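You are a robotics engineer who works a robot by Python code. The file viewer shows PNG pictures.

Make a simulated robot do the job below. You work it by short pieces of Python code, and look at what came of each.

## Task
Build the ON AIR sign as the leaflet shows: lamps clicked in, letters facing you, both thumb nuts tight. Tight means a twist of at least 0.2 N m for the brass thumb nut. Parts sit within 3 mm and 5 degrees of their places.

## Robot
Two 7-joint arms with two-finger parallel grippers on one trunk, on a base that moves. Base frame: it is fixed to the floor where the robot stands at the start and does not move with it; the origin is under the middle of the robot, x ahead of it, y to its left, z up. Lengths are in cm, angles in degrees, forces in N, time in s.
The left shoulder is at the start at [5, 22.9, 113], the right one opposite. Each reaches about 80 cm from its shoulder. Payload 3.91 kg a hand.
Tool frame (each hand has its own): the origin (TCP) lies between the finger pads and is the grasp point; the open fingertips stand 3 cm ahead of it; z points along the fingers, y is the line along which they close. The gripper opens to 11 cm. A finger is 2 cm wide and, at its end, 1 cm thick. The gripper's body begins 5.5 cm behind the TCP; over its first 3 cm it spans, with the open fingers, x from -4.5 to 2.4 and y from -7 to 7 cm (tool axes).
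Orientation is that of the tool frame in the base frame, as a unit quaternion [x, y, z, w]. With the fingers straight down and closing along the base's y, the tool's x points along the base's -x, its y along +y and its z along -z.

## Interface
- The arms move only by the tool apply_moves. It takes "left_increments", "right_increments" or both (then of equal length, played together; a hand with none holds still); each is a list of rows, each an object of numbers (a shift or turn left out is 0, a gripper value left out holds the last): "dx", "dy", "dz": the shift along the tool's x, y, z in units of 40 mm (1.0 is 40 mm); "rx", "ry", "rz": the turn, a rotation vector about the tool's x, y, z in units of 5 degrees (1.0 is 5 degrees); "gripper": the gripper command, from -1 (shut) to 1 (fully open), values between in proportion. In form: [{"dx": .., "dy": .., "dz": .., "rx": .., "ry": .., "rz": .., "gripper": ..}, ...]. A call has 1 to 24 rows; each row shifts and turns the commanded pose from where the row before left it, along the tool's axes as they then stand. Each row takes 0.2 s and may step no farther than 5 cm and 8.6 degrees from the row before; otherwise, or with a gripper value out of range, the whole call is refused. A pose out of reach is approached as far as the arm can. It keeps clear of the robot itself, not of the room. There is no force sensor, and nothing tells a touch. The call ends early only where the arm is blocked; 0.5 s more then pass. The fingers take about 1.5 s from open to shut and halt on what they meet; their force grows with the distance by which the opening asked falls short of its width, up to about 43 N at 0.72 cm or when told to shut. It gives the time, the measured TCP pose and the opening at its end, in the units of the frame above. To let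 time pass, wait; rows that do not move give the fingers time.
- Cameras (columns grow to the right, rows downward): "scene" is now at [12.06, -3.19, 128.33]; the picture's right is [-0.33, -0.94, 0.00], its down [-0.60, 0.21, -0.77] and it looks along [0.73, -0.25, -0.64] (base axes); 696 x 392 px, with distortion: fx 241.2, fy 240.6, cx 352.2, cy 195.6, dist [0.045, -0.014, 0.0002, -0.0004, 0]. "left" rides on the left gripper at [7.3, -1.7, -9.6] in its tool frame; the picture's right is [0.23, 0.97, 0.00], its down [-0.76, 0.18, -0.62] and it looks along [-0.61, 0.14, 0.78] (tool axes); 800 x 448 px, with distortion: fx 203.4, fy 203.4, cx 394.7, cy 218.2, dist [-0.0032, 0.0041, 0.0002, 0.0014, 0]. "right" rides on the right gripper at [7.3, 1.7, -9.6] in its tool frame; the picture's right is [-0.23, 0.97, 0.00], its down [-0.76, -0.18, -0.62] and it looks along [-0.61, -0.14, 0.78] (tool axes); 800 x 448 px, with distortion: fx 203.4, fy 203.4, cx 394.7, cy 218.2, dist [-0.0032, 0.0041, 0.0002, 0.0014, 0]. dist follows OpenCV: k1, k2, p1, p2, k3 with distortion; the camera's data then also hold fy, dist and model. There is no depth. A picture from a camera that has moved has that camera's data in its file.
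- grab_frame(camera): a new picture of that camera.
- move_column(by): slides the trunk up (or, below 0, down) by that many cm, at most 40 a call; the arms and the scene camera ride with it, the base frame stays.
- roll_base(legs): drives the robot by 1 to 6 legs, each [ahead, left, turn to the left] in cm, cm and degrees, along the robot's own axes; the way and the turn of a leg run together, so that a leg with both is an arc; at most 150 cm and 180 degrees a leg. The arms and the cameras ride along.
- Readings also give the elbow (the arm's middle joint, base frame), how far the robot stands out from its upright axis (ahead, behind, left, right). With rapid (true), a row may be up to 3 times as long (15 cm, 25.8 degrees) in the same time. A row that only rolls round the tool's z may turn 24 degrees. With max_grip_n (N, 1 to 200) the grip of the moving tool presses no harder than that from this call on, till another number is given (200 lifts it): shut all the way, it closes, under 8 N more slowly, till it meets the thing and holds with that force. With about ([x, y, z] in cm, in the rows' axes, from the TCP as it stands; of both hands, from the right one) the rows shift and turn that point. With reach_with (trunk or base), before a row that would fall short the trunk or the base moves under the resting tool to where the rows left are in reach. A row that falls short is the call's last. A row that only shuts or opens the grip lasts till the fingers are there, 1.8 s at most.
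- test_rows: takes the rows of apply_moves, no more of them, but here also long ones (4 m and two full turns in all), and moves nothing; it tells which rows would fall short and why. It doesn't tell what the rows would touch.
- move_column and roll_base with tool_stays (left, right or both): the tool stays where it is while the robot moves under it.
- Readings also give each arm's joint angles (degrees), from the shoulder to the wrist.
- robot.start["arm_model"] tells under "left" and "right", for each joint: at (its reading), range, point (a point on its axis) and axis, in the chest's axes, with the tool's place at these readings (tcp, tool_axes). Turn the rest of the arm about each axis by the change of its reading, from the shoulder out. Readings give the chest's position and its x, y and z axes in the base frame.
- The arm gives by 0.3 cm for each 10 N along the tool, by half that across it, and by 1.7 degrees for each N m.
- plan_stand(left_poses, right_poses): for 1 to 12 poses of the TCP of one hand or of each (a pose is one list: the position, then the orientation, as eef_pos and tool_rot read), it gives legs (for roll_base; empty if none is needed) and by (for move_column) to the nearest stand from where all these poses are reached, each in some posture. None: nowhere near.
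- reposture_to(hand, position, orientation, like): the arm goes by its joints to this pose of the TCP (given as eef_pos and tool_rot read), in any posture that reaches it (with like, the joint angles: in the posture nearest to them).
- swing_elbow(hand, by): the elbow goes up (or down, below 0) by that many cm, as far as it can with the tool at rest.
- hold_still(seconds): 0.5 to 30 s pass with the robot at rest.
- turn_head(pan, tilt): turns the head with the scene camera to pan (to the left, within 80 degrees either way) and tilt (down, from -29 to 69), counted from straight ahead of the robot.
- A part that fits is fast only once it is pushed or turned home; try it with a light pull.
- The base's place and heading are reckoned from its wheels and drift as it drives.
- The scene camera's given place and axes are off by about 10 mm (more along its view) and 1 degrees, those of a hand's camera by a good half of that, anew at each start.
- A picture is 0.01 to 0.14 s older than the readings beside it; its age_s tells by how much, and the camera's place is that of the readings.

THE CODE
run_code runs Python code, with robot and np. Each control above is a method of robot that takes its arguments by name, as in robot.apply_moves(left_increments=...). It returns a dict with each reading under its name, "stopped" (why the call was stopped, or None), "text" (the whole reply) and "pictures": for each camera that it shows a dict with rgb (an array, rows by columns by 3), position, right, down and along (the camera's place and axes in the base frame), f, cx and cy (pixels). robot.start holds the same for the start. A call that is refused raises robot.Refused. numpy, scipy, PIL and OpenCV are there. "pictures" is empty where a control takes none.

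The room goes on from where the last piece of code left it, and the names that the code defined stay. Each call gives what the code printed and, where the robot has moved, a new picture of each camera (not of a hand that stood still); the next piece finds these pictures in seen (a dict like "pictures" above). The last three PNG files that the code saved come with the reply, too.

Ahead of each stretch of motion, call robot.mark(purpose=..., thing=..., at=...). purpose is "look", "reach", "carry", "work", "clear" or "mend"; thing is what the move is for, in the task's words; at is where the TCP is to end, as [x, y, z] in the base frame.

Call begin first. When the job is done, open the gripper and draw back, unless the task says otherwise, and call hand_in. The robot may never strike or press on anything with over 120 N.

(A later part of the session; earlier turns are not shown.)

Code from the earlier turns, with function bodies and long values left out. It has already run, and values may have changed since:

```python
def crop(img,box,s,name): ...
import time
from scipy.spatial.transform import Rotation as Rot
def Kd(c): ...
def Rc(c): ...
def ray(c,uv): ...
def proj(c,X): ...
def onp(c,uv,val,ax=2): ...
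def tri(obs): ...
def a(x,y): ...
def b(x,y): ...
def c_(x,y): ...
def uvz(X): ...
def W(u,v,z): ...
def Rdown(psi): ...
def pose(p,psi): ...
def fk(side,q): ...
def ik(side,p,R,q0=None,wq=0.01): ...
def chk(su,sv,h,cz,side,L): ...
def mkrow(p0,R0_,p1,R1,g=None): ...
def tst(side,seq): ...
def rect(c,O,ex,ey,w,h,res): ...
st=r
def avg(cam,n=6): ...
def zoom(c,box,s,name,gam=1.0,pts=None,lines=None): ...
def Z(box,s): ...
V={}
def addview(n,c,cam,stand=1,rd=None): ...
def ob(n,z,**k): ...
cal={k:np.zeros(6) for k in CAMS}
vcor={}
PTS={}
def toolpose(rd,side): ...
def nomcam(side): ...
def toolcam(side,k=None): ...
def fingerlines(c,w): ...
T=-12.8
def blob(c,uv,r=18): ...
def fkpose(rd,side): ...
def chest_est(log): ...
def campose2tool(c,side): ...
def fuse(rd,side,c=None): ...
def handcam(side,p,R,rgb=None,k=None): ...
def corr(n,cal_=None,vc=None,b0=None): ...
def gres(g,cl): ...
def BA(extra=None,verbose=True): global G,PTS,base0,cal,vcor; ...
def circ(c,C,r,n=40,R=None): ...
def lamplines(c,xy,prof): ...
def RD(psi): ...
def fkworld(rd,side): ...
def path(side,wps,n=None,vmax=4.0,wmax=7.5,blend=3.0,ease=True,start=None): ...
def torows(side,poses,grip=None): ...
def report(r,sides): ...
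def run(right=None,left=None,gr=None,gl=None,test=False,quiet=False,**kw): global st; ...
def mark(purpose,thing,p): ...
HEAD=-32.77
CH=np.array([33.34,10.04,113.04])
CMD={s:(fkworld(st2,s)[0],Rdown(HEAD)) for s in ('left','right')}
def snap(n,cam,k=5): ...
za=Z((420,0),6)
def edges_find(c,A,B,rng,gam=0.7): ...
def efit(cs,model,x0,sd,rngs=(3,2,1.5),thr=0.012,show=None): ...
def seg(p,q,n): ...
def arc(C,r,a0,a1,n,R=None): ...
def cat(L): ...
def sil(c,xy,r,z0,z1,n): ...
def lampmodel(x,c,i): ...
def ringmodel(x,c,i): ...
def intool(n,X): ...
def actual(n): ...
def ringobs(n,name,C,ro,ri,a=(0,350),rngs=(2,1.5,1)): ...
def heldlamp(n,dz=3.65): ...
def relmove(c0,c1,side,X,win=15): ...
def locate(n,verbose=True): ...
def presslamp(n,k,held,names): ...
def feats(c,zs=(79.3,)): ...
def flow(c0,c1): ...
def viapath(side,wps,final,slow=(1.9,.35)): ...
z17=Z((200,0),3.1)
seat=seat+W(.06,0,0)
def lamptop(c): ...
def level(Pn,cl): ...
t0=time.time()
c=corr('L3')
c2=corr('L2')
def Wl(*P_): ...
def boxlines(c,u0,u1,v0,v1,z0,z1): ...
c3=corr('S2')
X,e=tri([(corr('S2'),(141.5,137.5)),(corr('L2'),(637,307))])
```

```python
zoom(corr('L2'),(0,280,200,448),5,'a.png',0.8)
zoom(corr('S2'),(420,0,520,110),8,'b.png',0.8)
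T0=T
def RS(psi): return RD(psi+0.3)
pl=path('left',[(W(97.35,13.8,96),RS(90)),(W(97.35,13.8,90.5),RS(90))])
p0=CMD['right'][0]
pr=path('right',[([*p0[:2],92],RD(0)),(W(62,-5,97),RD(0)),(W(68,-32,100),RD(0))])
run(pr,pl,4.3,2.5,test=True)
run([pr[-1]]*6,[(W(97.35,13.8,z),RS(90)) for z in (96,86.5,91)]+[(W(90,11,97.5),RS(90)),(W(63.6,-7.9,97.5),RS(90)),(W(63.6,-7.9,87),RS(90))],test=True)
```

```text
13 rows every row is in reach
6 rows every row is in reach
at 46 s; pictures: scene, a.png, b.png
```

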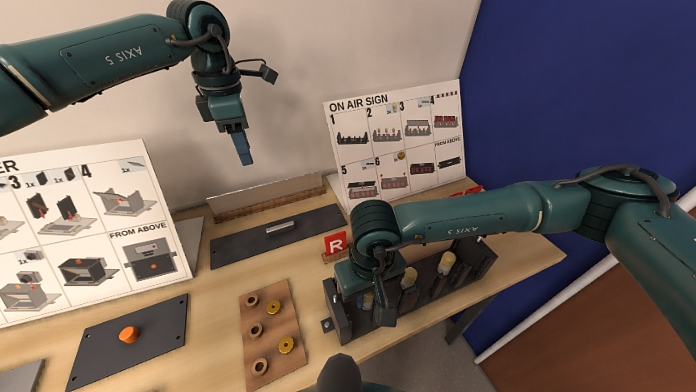

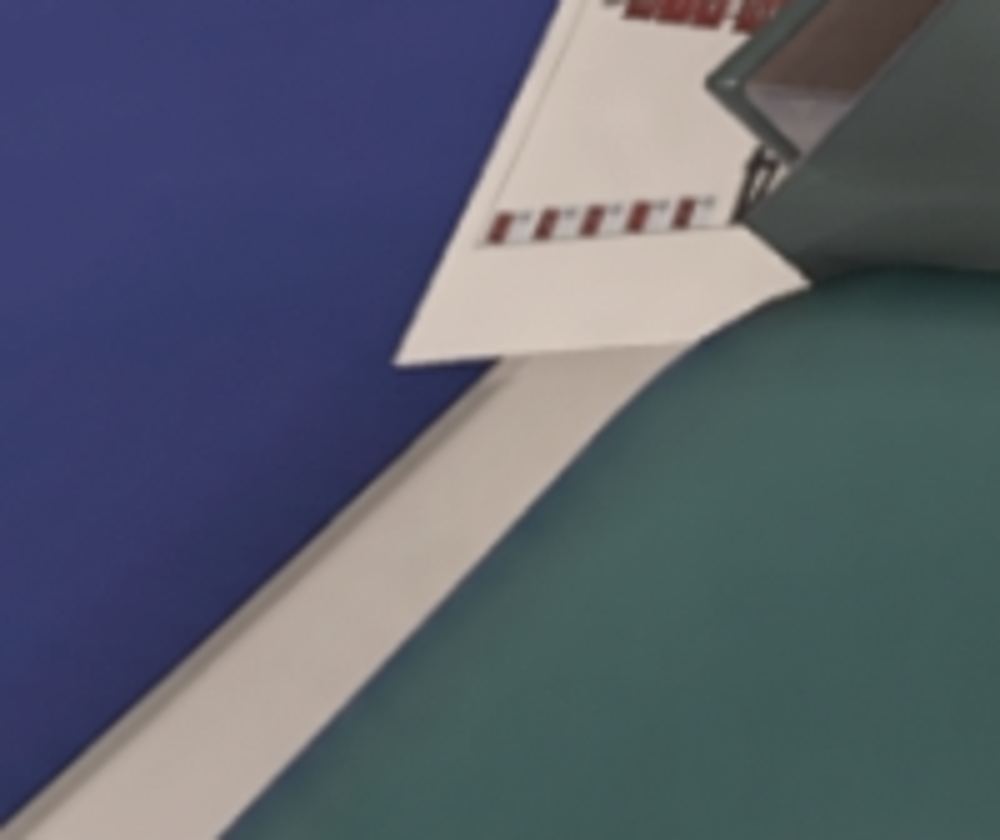

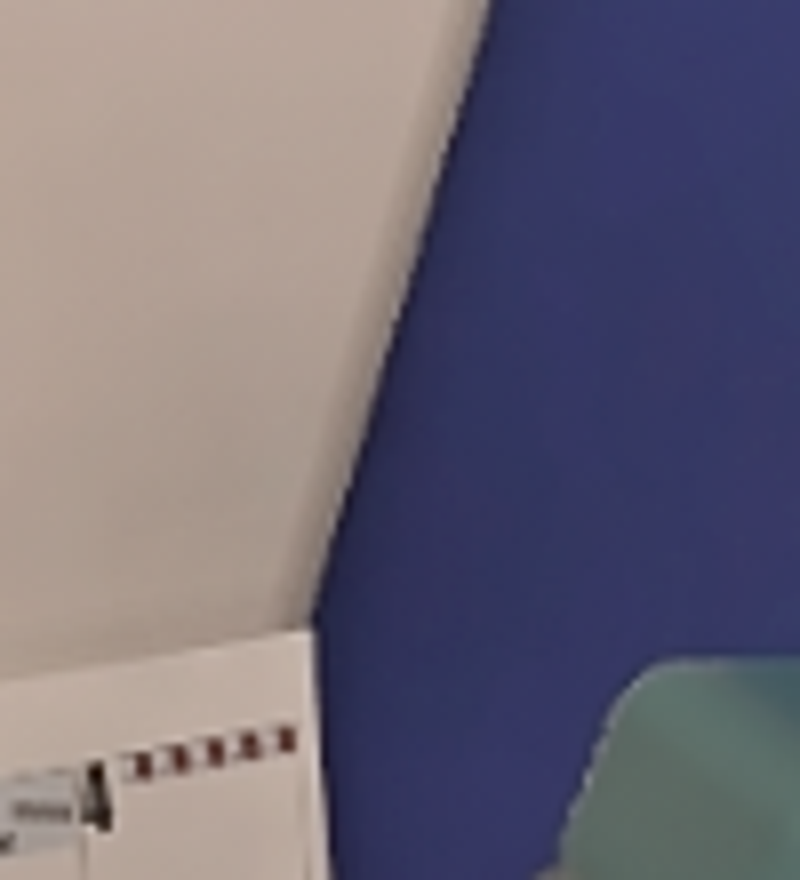

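```python
def vline(obs):
    A=[];b=[]
    for c,p in obs:
        d=ray(c,p)[:2]; n=np.array([-d[1],d[0]])/np.linalg.norm(d); A.append(n); b.append(n@c['position'][:2])
    x=np.linalg.lstsq(np.array(A),np.array(b),rcond=None)[0]; return uvz(np.r_[x,0]),np.array(A)@x-b
zl2=Z((0,280),5); zs2=Z((420,0),8)
print(vline([(corr('L2'),zl2(500,360)),(corr('L2'),zl2(10,820)),(corr('S2'),zs2(491,3)),(corr('S2'),zs2(315,620))]))
print(uvz(onp(corr('S0'),(418,250),0)),uvz(onp(corr('S0'),(449,352),0)),uvz(onp(corr('R2'),(330,106),0)))
```

```text
(array([104.87, -51.11,   0.  ]), array([-0.  ,  0.  , -0.08,  0.08]))
[103.9  -52.14   0.  ] [ 47.3  -48.98   0.  ] [ 49.93 -51.36   0.  ]
at 46 s; pictures: none, as the robot has not moved
```

```python
Q=Rot.from_euler('z',HEAD,degrees=True)
print(st['stands out'],Q.inv().apply(np.array(st['left_eef_pos'])-CH))
tc=toolcam('left')
for p in [(213,254),(150,324),(553,300),(598,367)]: print(onp(tc,p,2.3,0))
c=corr('S3'); p,R=actual('L3')
pts=lambda L:proj(c,p+R.apply(np.array(L,float)))
zoom(c,(160,0,300,180),7,'a.png',0.7,lines=[pts([(x,y,z) for x,y in((-4.5,-7),(2.4,-7),(2.4,7),(-4.5,7),(-4.5,-7))]) for z in(-5.5,-8.5,-12)]+[circ(c,p+R.apply([0,0,-19]),7)])
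```

```text
[63.1, 29.5, 43.0, 40.1] [ 56.67  19.45 -10.16]
[ 2.3  -5.52 -5.62]
[ 2.3  -5.5  -7.47]
[ 2.3   5.43 -5.56]
[ 2.3   5.47 -7.53]
at 46 s; pictures: a.png
```

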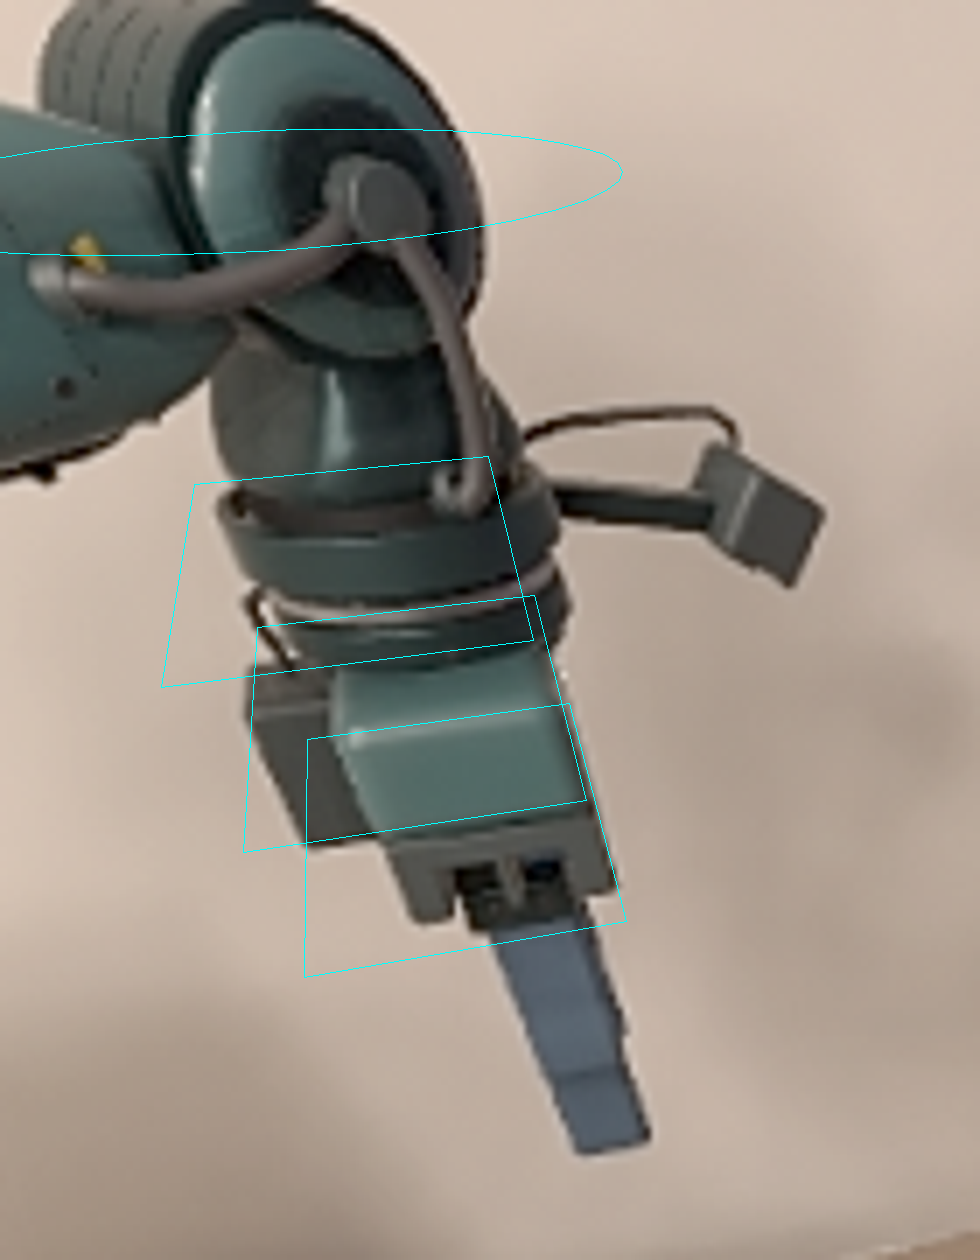

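```python
q=np.r_[seat[:2],84.12]
mark('clear','lamp',W(68,-32,100))
r=run([(q,RD(0))],gr=4.3,quiet=True); print(r['right_width'])
pr=path('right',[([*q[:2],92],RD(0)),(W(62,-5,97),RD(0)),(W(68,-32,100),RD(0))])
pl=path('left',[(W(97.3,13.8,96),RS(90)),(W(97.3,13.8,90.3),RS(90))],n=len(pr)-2)
mark('reach','back panel',W(97.3,13.8,86.5))
r=run(pr,pl,[4.3]*4+[3.0]*(len(pr)-4),2.5)
snap('L4','left'); snap('R22','right')
c=corr('L4'); zoom(c,(300,0,500,300),5,'a.png',0.8,lines=boxlines(c,97.2,97.5,-1.1,28.6,78.5,86.0))
```

```text
4.36
t 50.0 stopped: None
right cmd [ 68. -32. 100.] read-cmd [0.24 0.13 0.04] fk-cmd [ 0.09 -0.02 -0.22] rot [-0.23 -0.03  0.17] [-0.07  0.12  0.1 ] w 3.04 
   q [91.0, 52.0, -81.0, 81.5, -90.9, 99.9, -170.6] elbow [ 38.6  -34.82 113.86] chest [33.36, 10.03, 113.26]
left cmd [97.3 13.8 90.3] read-cmd [ 0.1   0.11 -0.15] fk-cmd [-0.02  0.03 -0.3 ] rot [ 0.    0.   -0.25] [ 0.02  0.07 -0.25] w 2.55 
   q [87.4, 14.2, -94.4, 35.2, -87.3, 85.1, -49.0] elbow [ 73.63  31.92 111.79] chest [33.36, 10.03, 113.26]
at 50 s; pictures: scene, right, left, a.png
```

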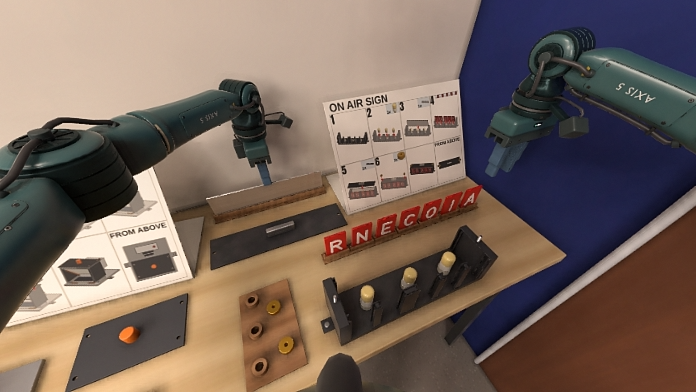

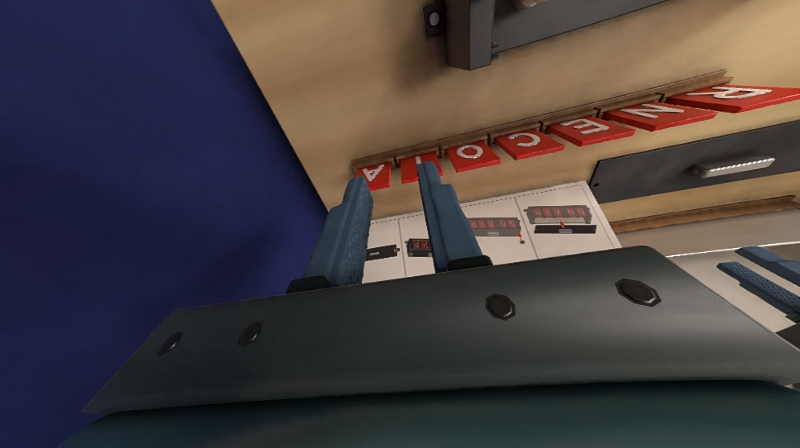

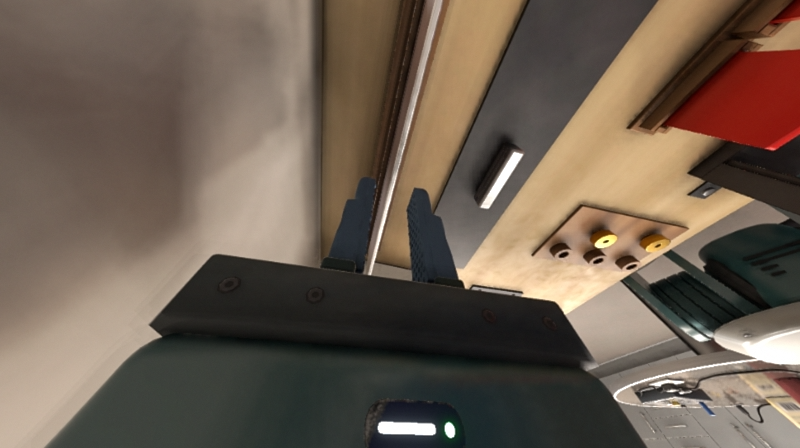

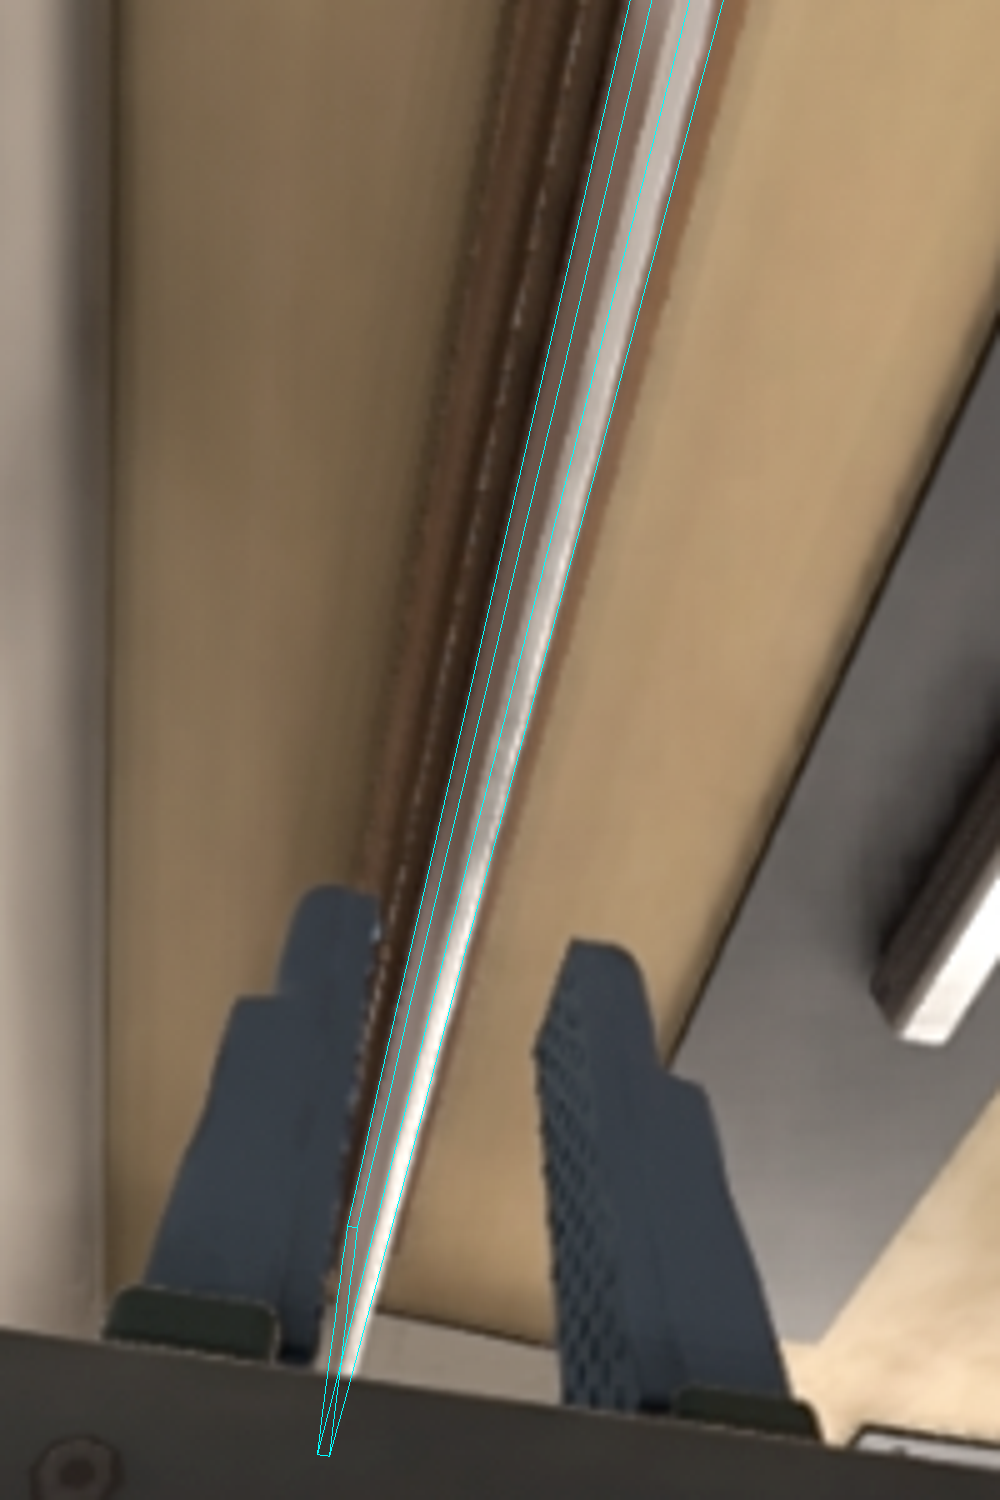

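```python
c=corr('R22'); zoom(c,(400,0,800,270),3.9,'a.png',0.7,pts=proj(c,np.array(list(PTS.values()))))
c=corr('L4'); zoom(c,(440,90,800,300),4.3,'b.png',0.7,pts=proj(c,np.array(list(PTS.values()))))
c=corr('R22'); zoom(c,(410,0,530,80),12,'c.png',0.55)
```

```text
at 50 s; pictures: a.png, b.png, c.png
```

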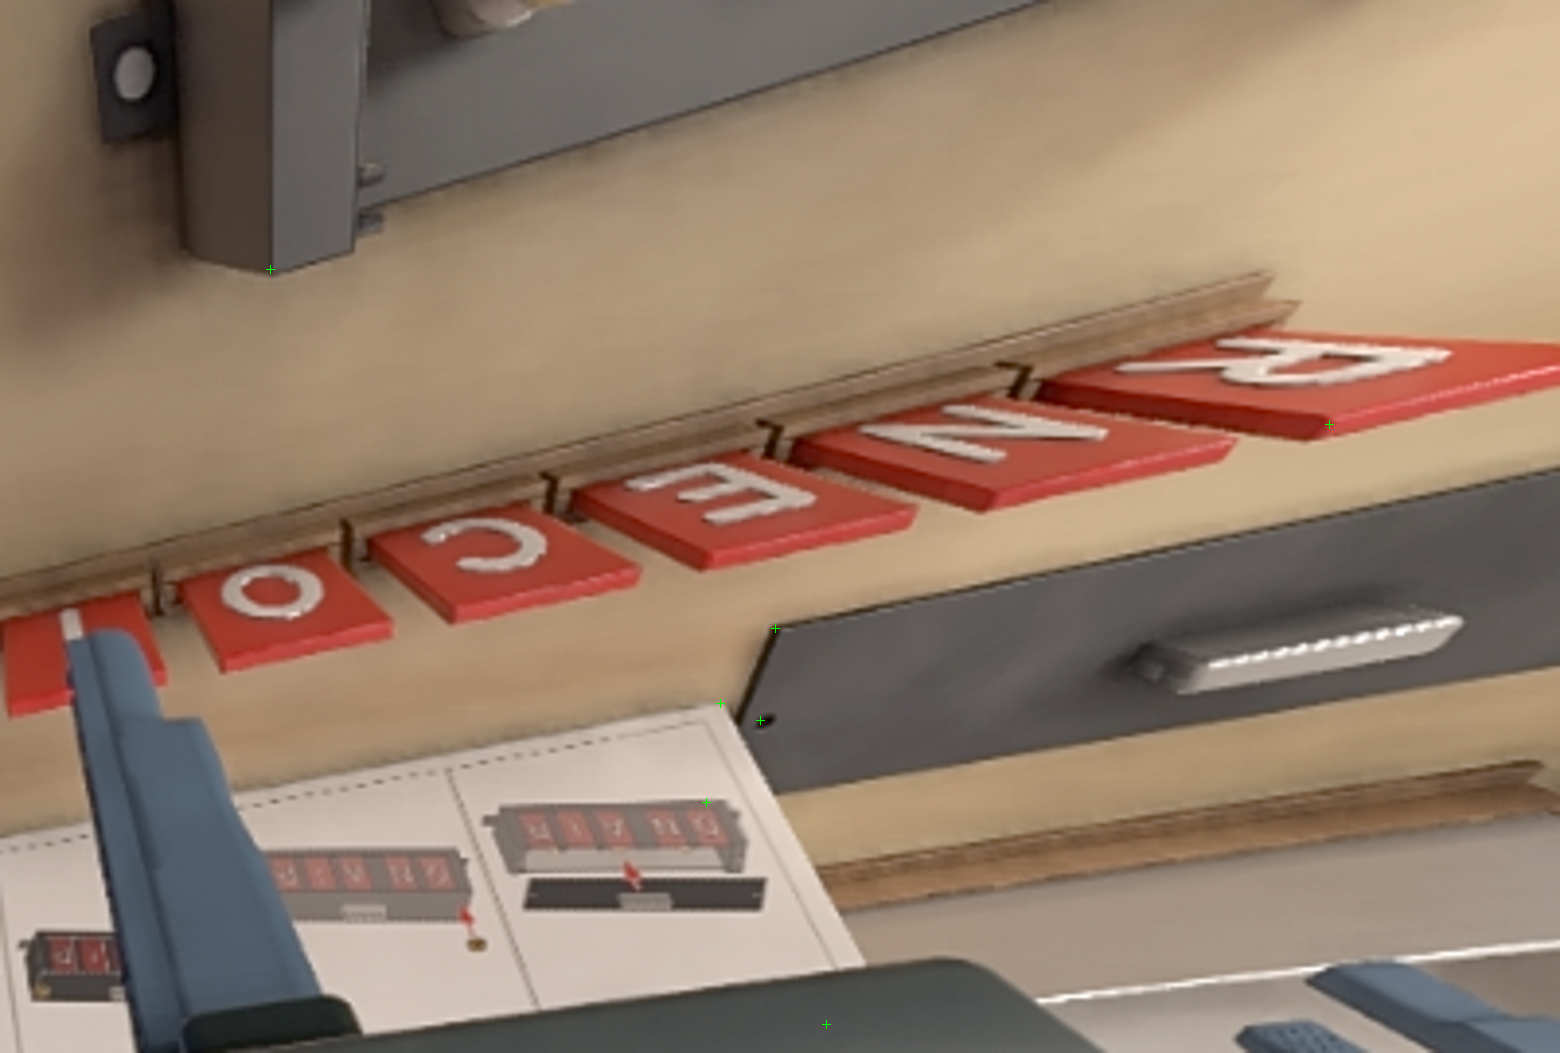

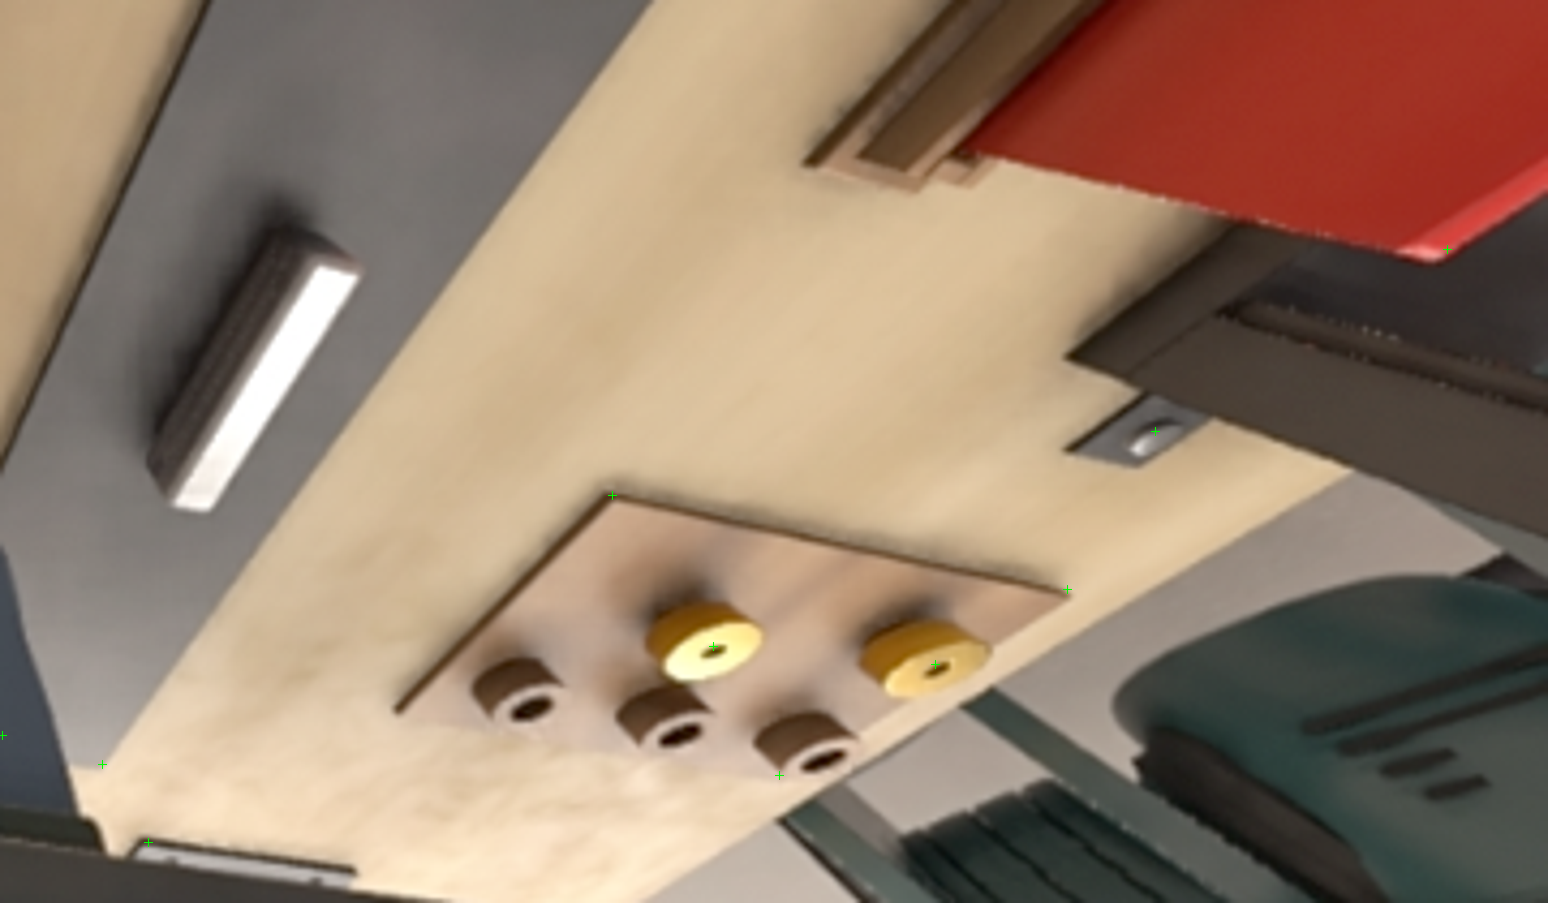

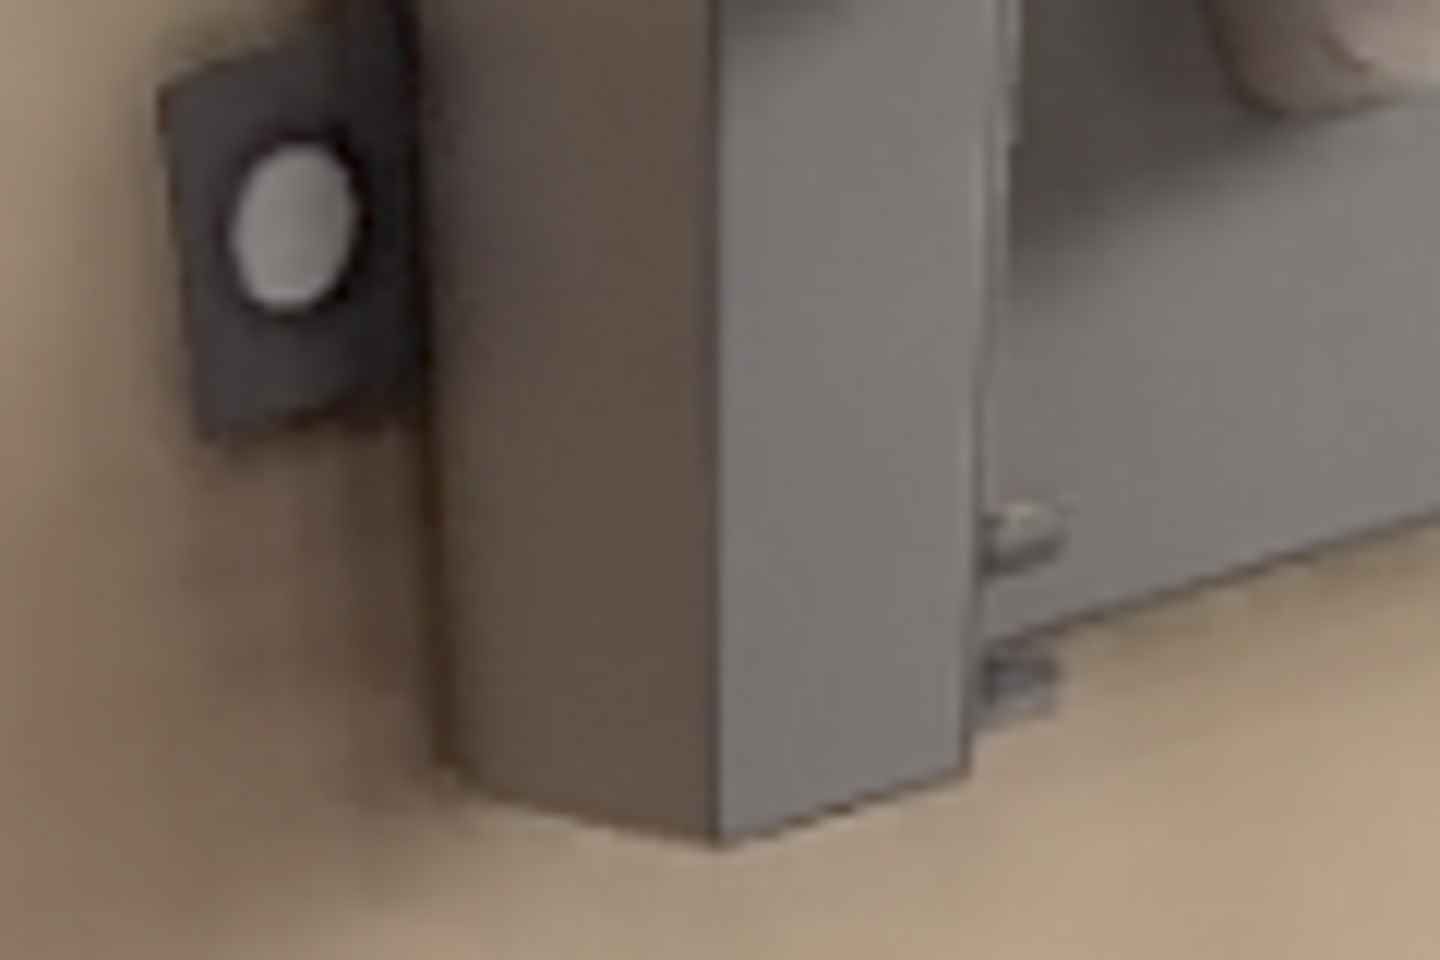

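```python
ob('R22',Z((400,0),3.9),lidFR=(778,629),holeR=(765,721),leafBL=(723,703)); ob('R22',Z((410,0),12),wROB=(719,845))
ob('L4',Z((440,90),4.3),nutF=(713,651),nutN=(936,668),matBR=(614,499),matFR=(1070,596),screwL=(1153,436),lidFL=(104,769))
for v in V.values():
    for k in ('R_TL','R_TR','A_TR'): v['obs'].pop(k,None)
for k in ('R_TL','R_TR','A_TR'): PTS.pop(k)
def level(Pn,cl):
    out=[]
    for g in (['lidFL','lidBL','lidFR','lidBR','holeL','holeR'],['sockL','sockM','sockR'],['nutN','nutF'],['matFR','matFL','matBR'],['studL','studR'],['panelTL','panelTR'],['wROF','wROB','wLOB','wLOF']+['P%d%s'%(i,s) for i in (1,2,3,4) for s in('FL','FR','BL','BR')]):
        z=np.array([Pn[a][2] for a in g if a in Pn]); out+=list((z-z.mean())/0.03)
    return out
BA(level,verbose=False); print(vcor['L4'],vcor['R22'],cal)
c=corr('R22'); zq=Z((410,0),12)
for p in [(1062,505),(1062,555),(1058,655),(1055,710),(968,772),(719,845)]: print(uvz(onp(c,zq(*p),86.95)))
names=['L2','L3','L4','R2','R22','S2']
def PF(x): 
    C=W(x[0],x[1],0); Q=Rot.from_euler('z',T+x[2],degrees=True); return lambda a,b,z:C+Q.apply([a,b,0])+[0,0,z]
def panelmodel(x,c,i):
    f=PF(x); zt,hl,ht,lean=x[3:7]; n=names[i]; L=[]
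    top=lambda s,b0,b1,k:seg(f(s*ht,b0,zt),f(s*ht,b1,zt),k)
    end=lambda sb,sa,z0,z1,k:seg(f(sa*ht-lean*(zt-z0),sb*hl,z0),f(sa*ht-lean*(zt-z1),sb*hl,z1),k)
    if n=='L2': L=[top(-1,-14,3,14),top(1,-14,3,14),end(1,-1,80.5,85.6,10),end(-1,-1,80.5,85.6,10)]
    if n=='L3': L=[top(-1,-4,11,16),top(1,-4,11,16)]
    if n=='L4': L=[top(-1,-7,8,20),top(1,-7,8,20)]
    if n=='R2': L=[top(-1,-2,14,14),top(1,-2,14,14),end(1,-1,80.5,85.6,10)]
    if n=='R22': L=[top(-1,-5,8,12),top(1,-5,8,12)]
    if n=='S2': L=[end(1,-1,80.5,85.6,8),end(-1,-1,80.5,85.6,8)]
    return cat(L)
cs=[corr(n) for n in names]
xp,inf=efit(cs,panelmodel,[97.38,13.75,.3,86.0,14.85,.15,0.],[.3,.3,.5,.2,.2,.03,.02],rngs=(2,1.2,1)); print(np.round(xp,3).tolist(),inf['n'],inf['mad'])
for nm,i,box,s in (('a.png',0,(355,190,545,250),8),('b.png',2,(350,0,470,280),5),('c.png',3,(600,140,770,230),8)):
    zoom(cs[i],box,s,nm,0.8,pts=inf['M'][i][0][inf['M'][i][2]>.012],lines=[proj(cs[i],[PF(xp)(a_*xp[5]-xp[6]*(xp[3]-z),b_*xp[4],z) for b_,z in ((-1 if i!=2 else -.5,80),(-1 if i!=2 else -.5,xp[3]),(1,xp[3]),(1,80))]) for a_ in(-1,1)])
```

```text
[ 0.   -0.04 -0.04 -0.04 -0.03  0.02] [-0.06 -0.03 -0.   -0.01  0.01 -0.03] {'scene': array([ 0.03, -0.65, -0.11, -1.17,  0.12, -0.06]), 'right': array([ 0.11,  0.11,  1.8 , -0.29, -0.1 ,  0.09]), 'left': array([ 0.12, -0.38,  0.02, -0.31,  0.33, -0.16])}
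[ 63.22 -22.4   86.95]
[ 63.48 -22.38  86.95]
[ 64.01 -22.36  86.95]
[ 64.31 -22.35  86.95]
[ 64.53 -22.91  86.95]
[ 64.55 -24.59  86.95]
[97.375, 13.801, 0.595, 85.862, 14.933, 0.199, -0.003] 172 0.18
at 50 s; pictures: a.png, b.png, c.png
```

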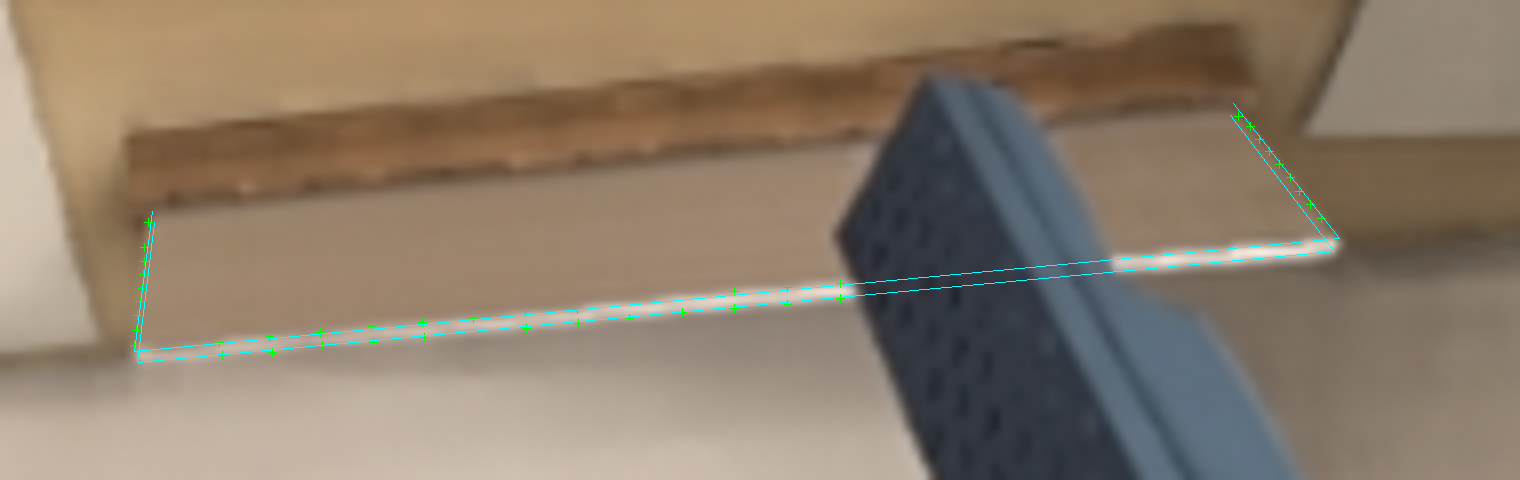

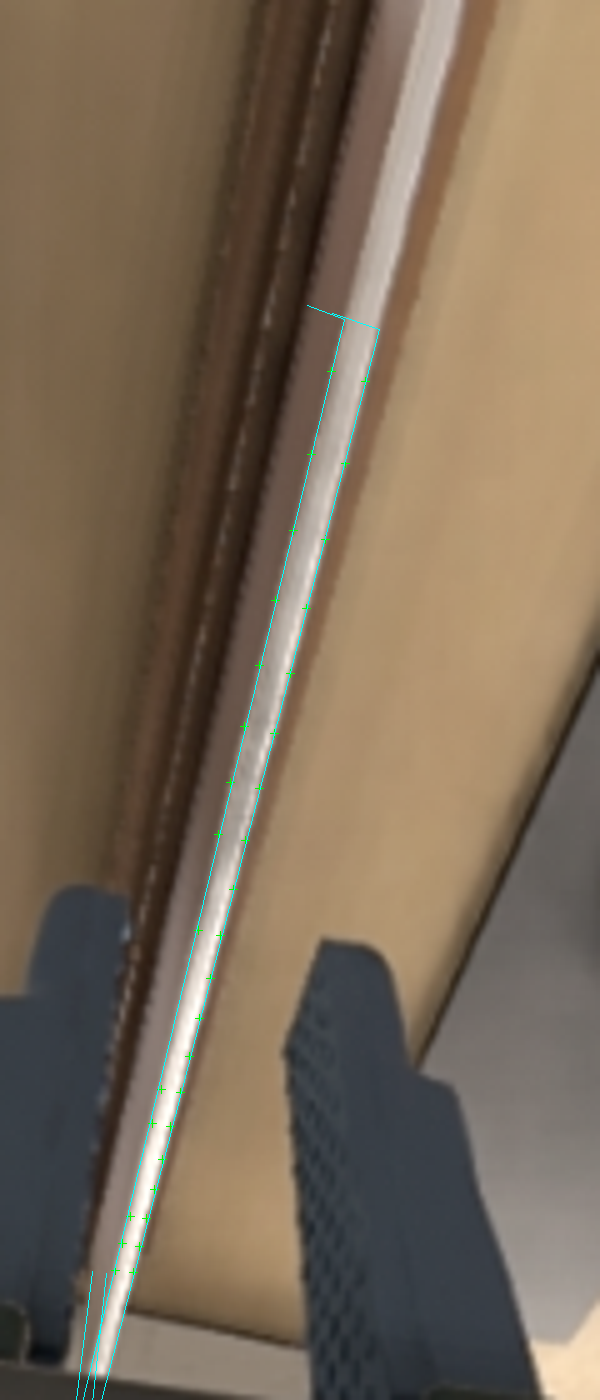

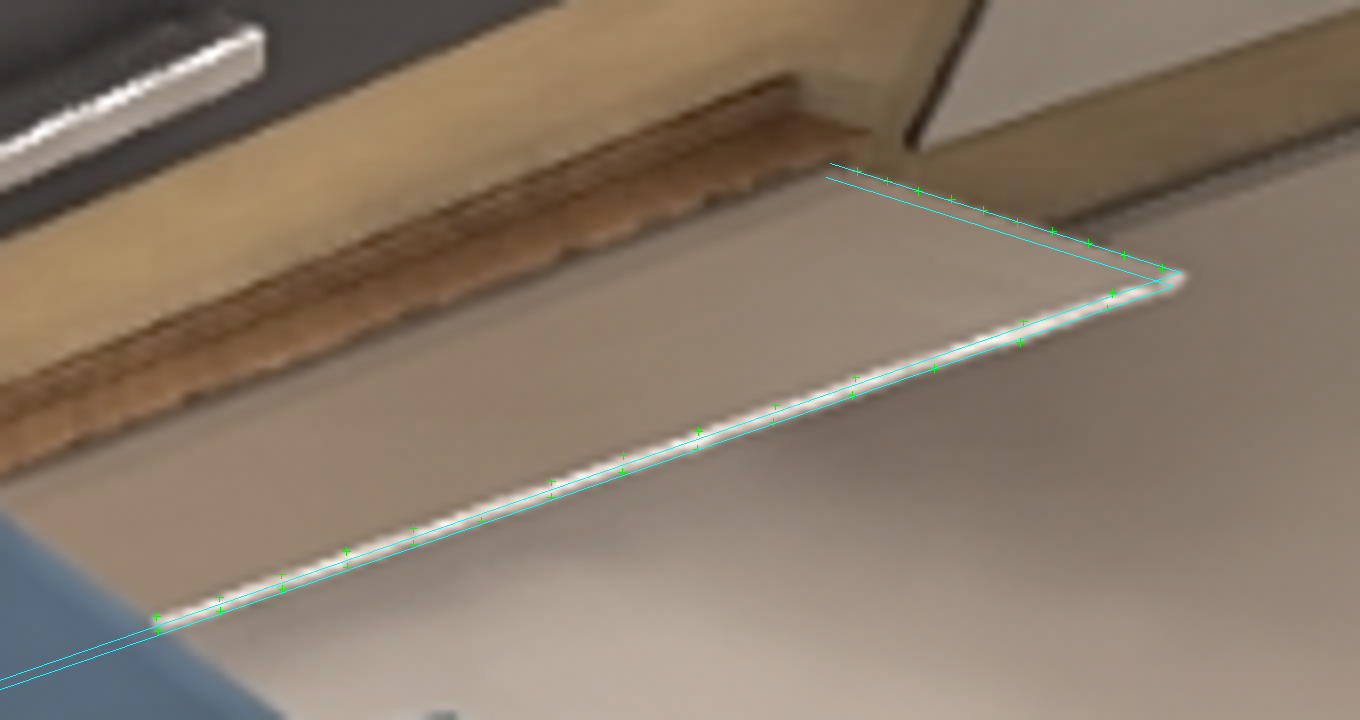

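```python
p,R=actual('L4'); off=p-CMD['left'][0]; roff=R*CMD['left'][1].inv(); print(uvz(off),uvz(roff.as_rotvec(degrees=True)))
tgt=W(xp[0],xp[1],86.6)-off; Rg=RD(90+0.7)
mark('reach','back panel',tgt)
pl=path('left',[(tgt,Rg)],vmax=1.8)
r=run(left=pl+[pl[-1]],gl=[2.5]*(len(pl)-1)+[1.8,0])
snap('L5','left'); snap('S5','scene')
c=corr('L5'); zoom(c,(300,0,500,300),5,'a.png',0.8,lines=[proj(c,[PF(xp)(a_*xp[5],b_,xp[3]) for b_ in (-7,0,5,14.9)]) for a_ in(-1,1)])
```

```text
[ 0.04  0.08 -0.18] [-0.01 -0.02 -0.24]
t 51.6 stopped: None
left cmd [97.34 13.72 86.78] read-cmd [ 0.06  0.13 -0.13] fk-cmd [-0.    0.05 -0.22] rot [-0.07 -0.09 -0.08] [ 0.01  0.   -0.16] w 0.32 
   q [84.1, 12.6, -94.8, 32.0, -87.9, 81.9, -50.0] elbow [ 73.01  31.3  109.79] chest [33.36, 10.04, 113.26]
at 52 s; pictures: scene, left, a.png
```

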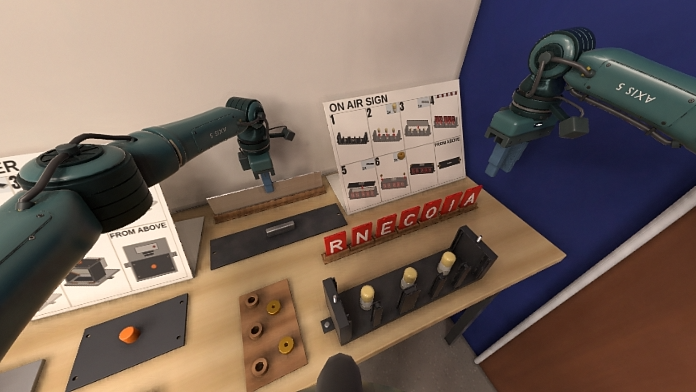

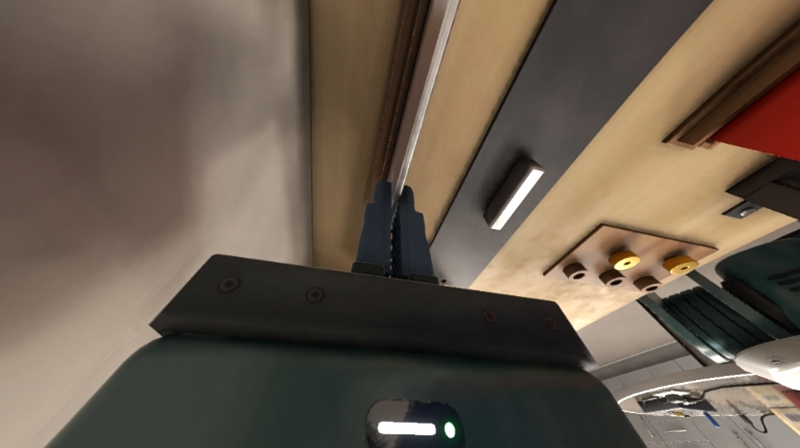

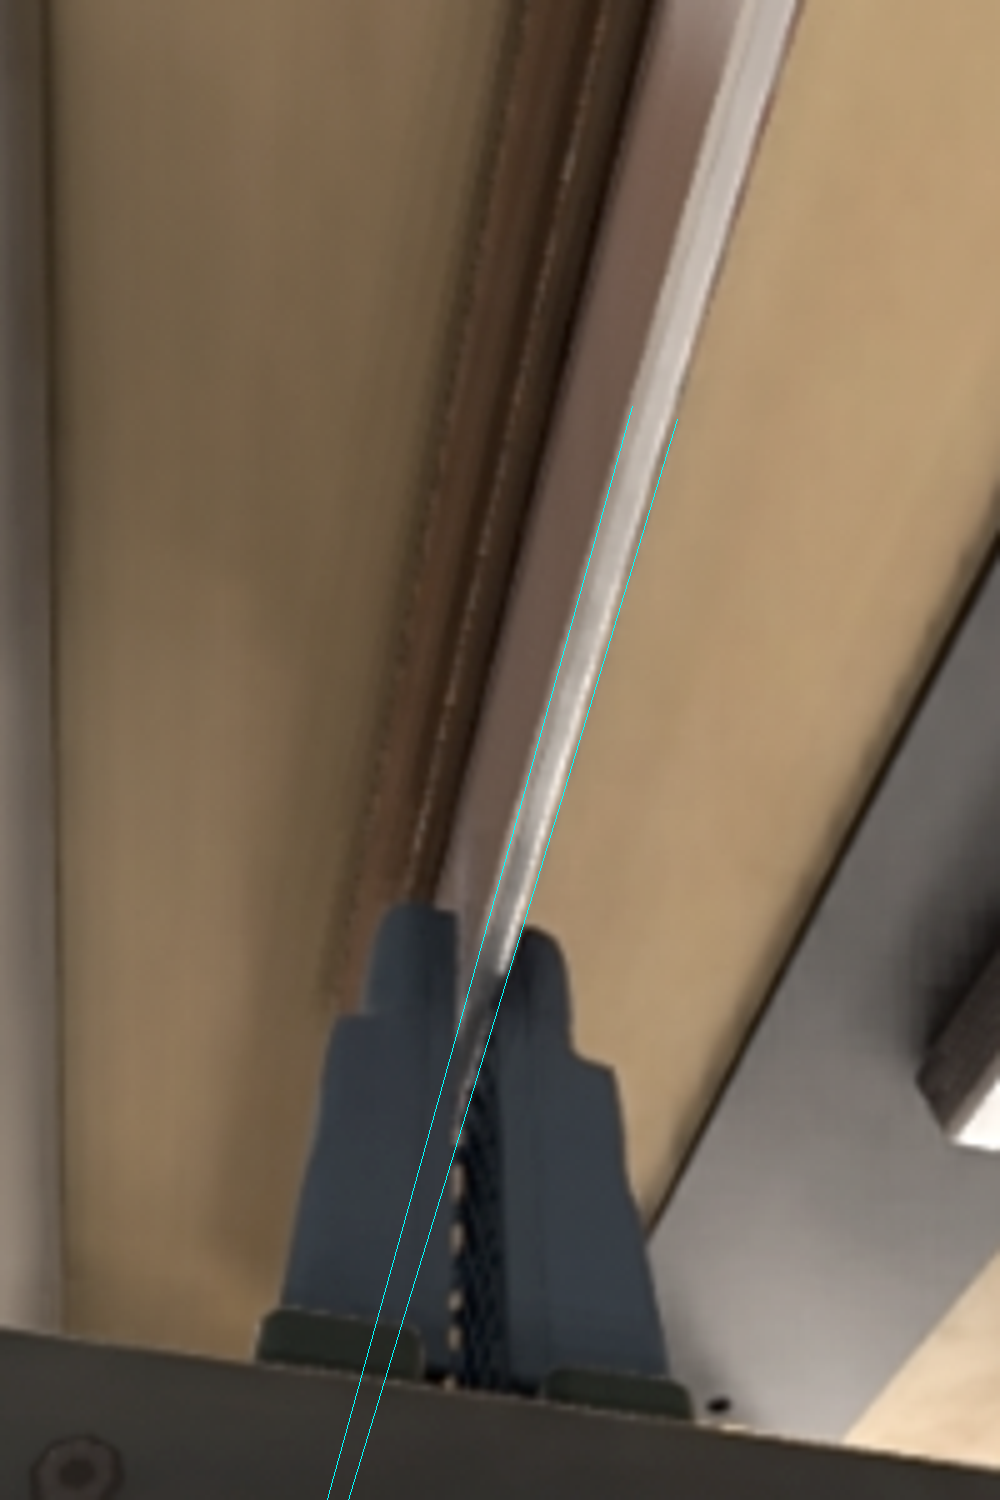

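```python
p0=CMD['left'][0]
hov=W(63.62,-7.95,96.6)
mark('carry','back panel',W(63.62,-7.9,87.6))
pl=path('left',[([*p0[:2],93],Rg),(W(89,13.7,97.5),Rg),(W(79,12,97.6),RD(90.6)),(W(65.5,-6,97.5),RD(90.4)),(hov,RD(90.4))],vmax=3.5)
print(np.array([uvz(p) for p,_ in pl])); run(left=pl,test=True)
r=run(left=pl)
snap('L6','left'); snap('S6','scene'); snap('R23','right')
zoom(corr('R23'),(410,0,650,130),6,'a.png',0.7)
zoom(corr('S6'),(300,180,520,360),7,'b.png',0.7)
```

```text
[[97.34 13.72 88.34]
 [97.06 13.72 91.77]
 [94.86 13.72 94.34]
 [91.81 13.71 95.98]
 [88.6  13.55 97.23]
 [85.2  13.05 97.54]
 [81.78 12.47 97.57]
 [78.65 11.08 97.59]
 [76.37  8.49 97.58]
 [74.29  5.72 97.57]
 [72.22  2.95 97.55]
 [70.14  0.19 97.53]
 [68.06 -2.58 97.52]
 [65.98 -5.35 97.48]
 [64.3  -7.24 96.93]
 [63.62 -7.95 96.6 ]]
16 rows every row is in reach
t 55.2 stopped: None
left cmd [63.62 -7.95 96.6 ] read-cmd [ 0.07  0.12 -0.11] fk-cmd [-0.03  0.06  0.02] rot [0.   0.   0.22] [ 0.07 -0.    0.13] w 0.3 
   q [96.1, -6.3, -92.1, 79.2, -83.5, 88.5, 15.8] elbow [ 69.82  21.54 115.83] chest [33.39, 10.03, 112.95]
at 55 s; pictures: scene, left, a.png, b.png
```

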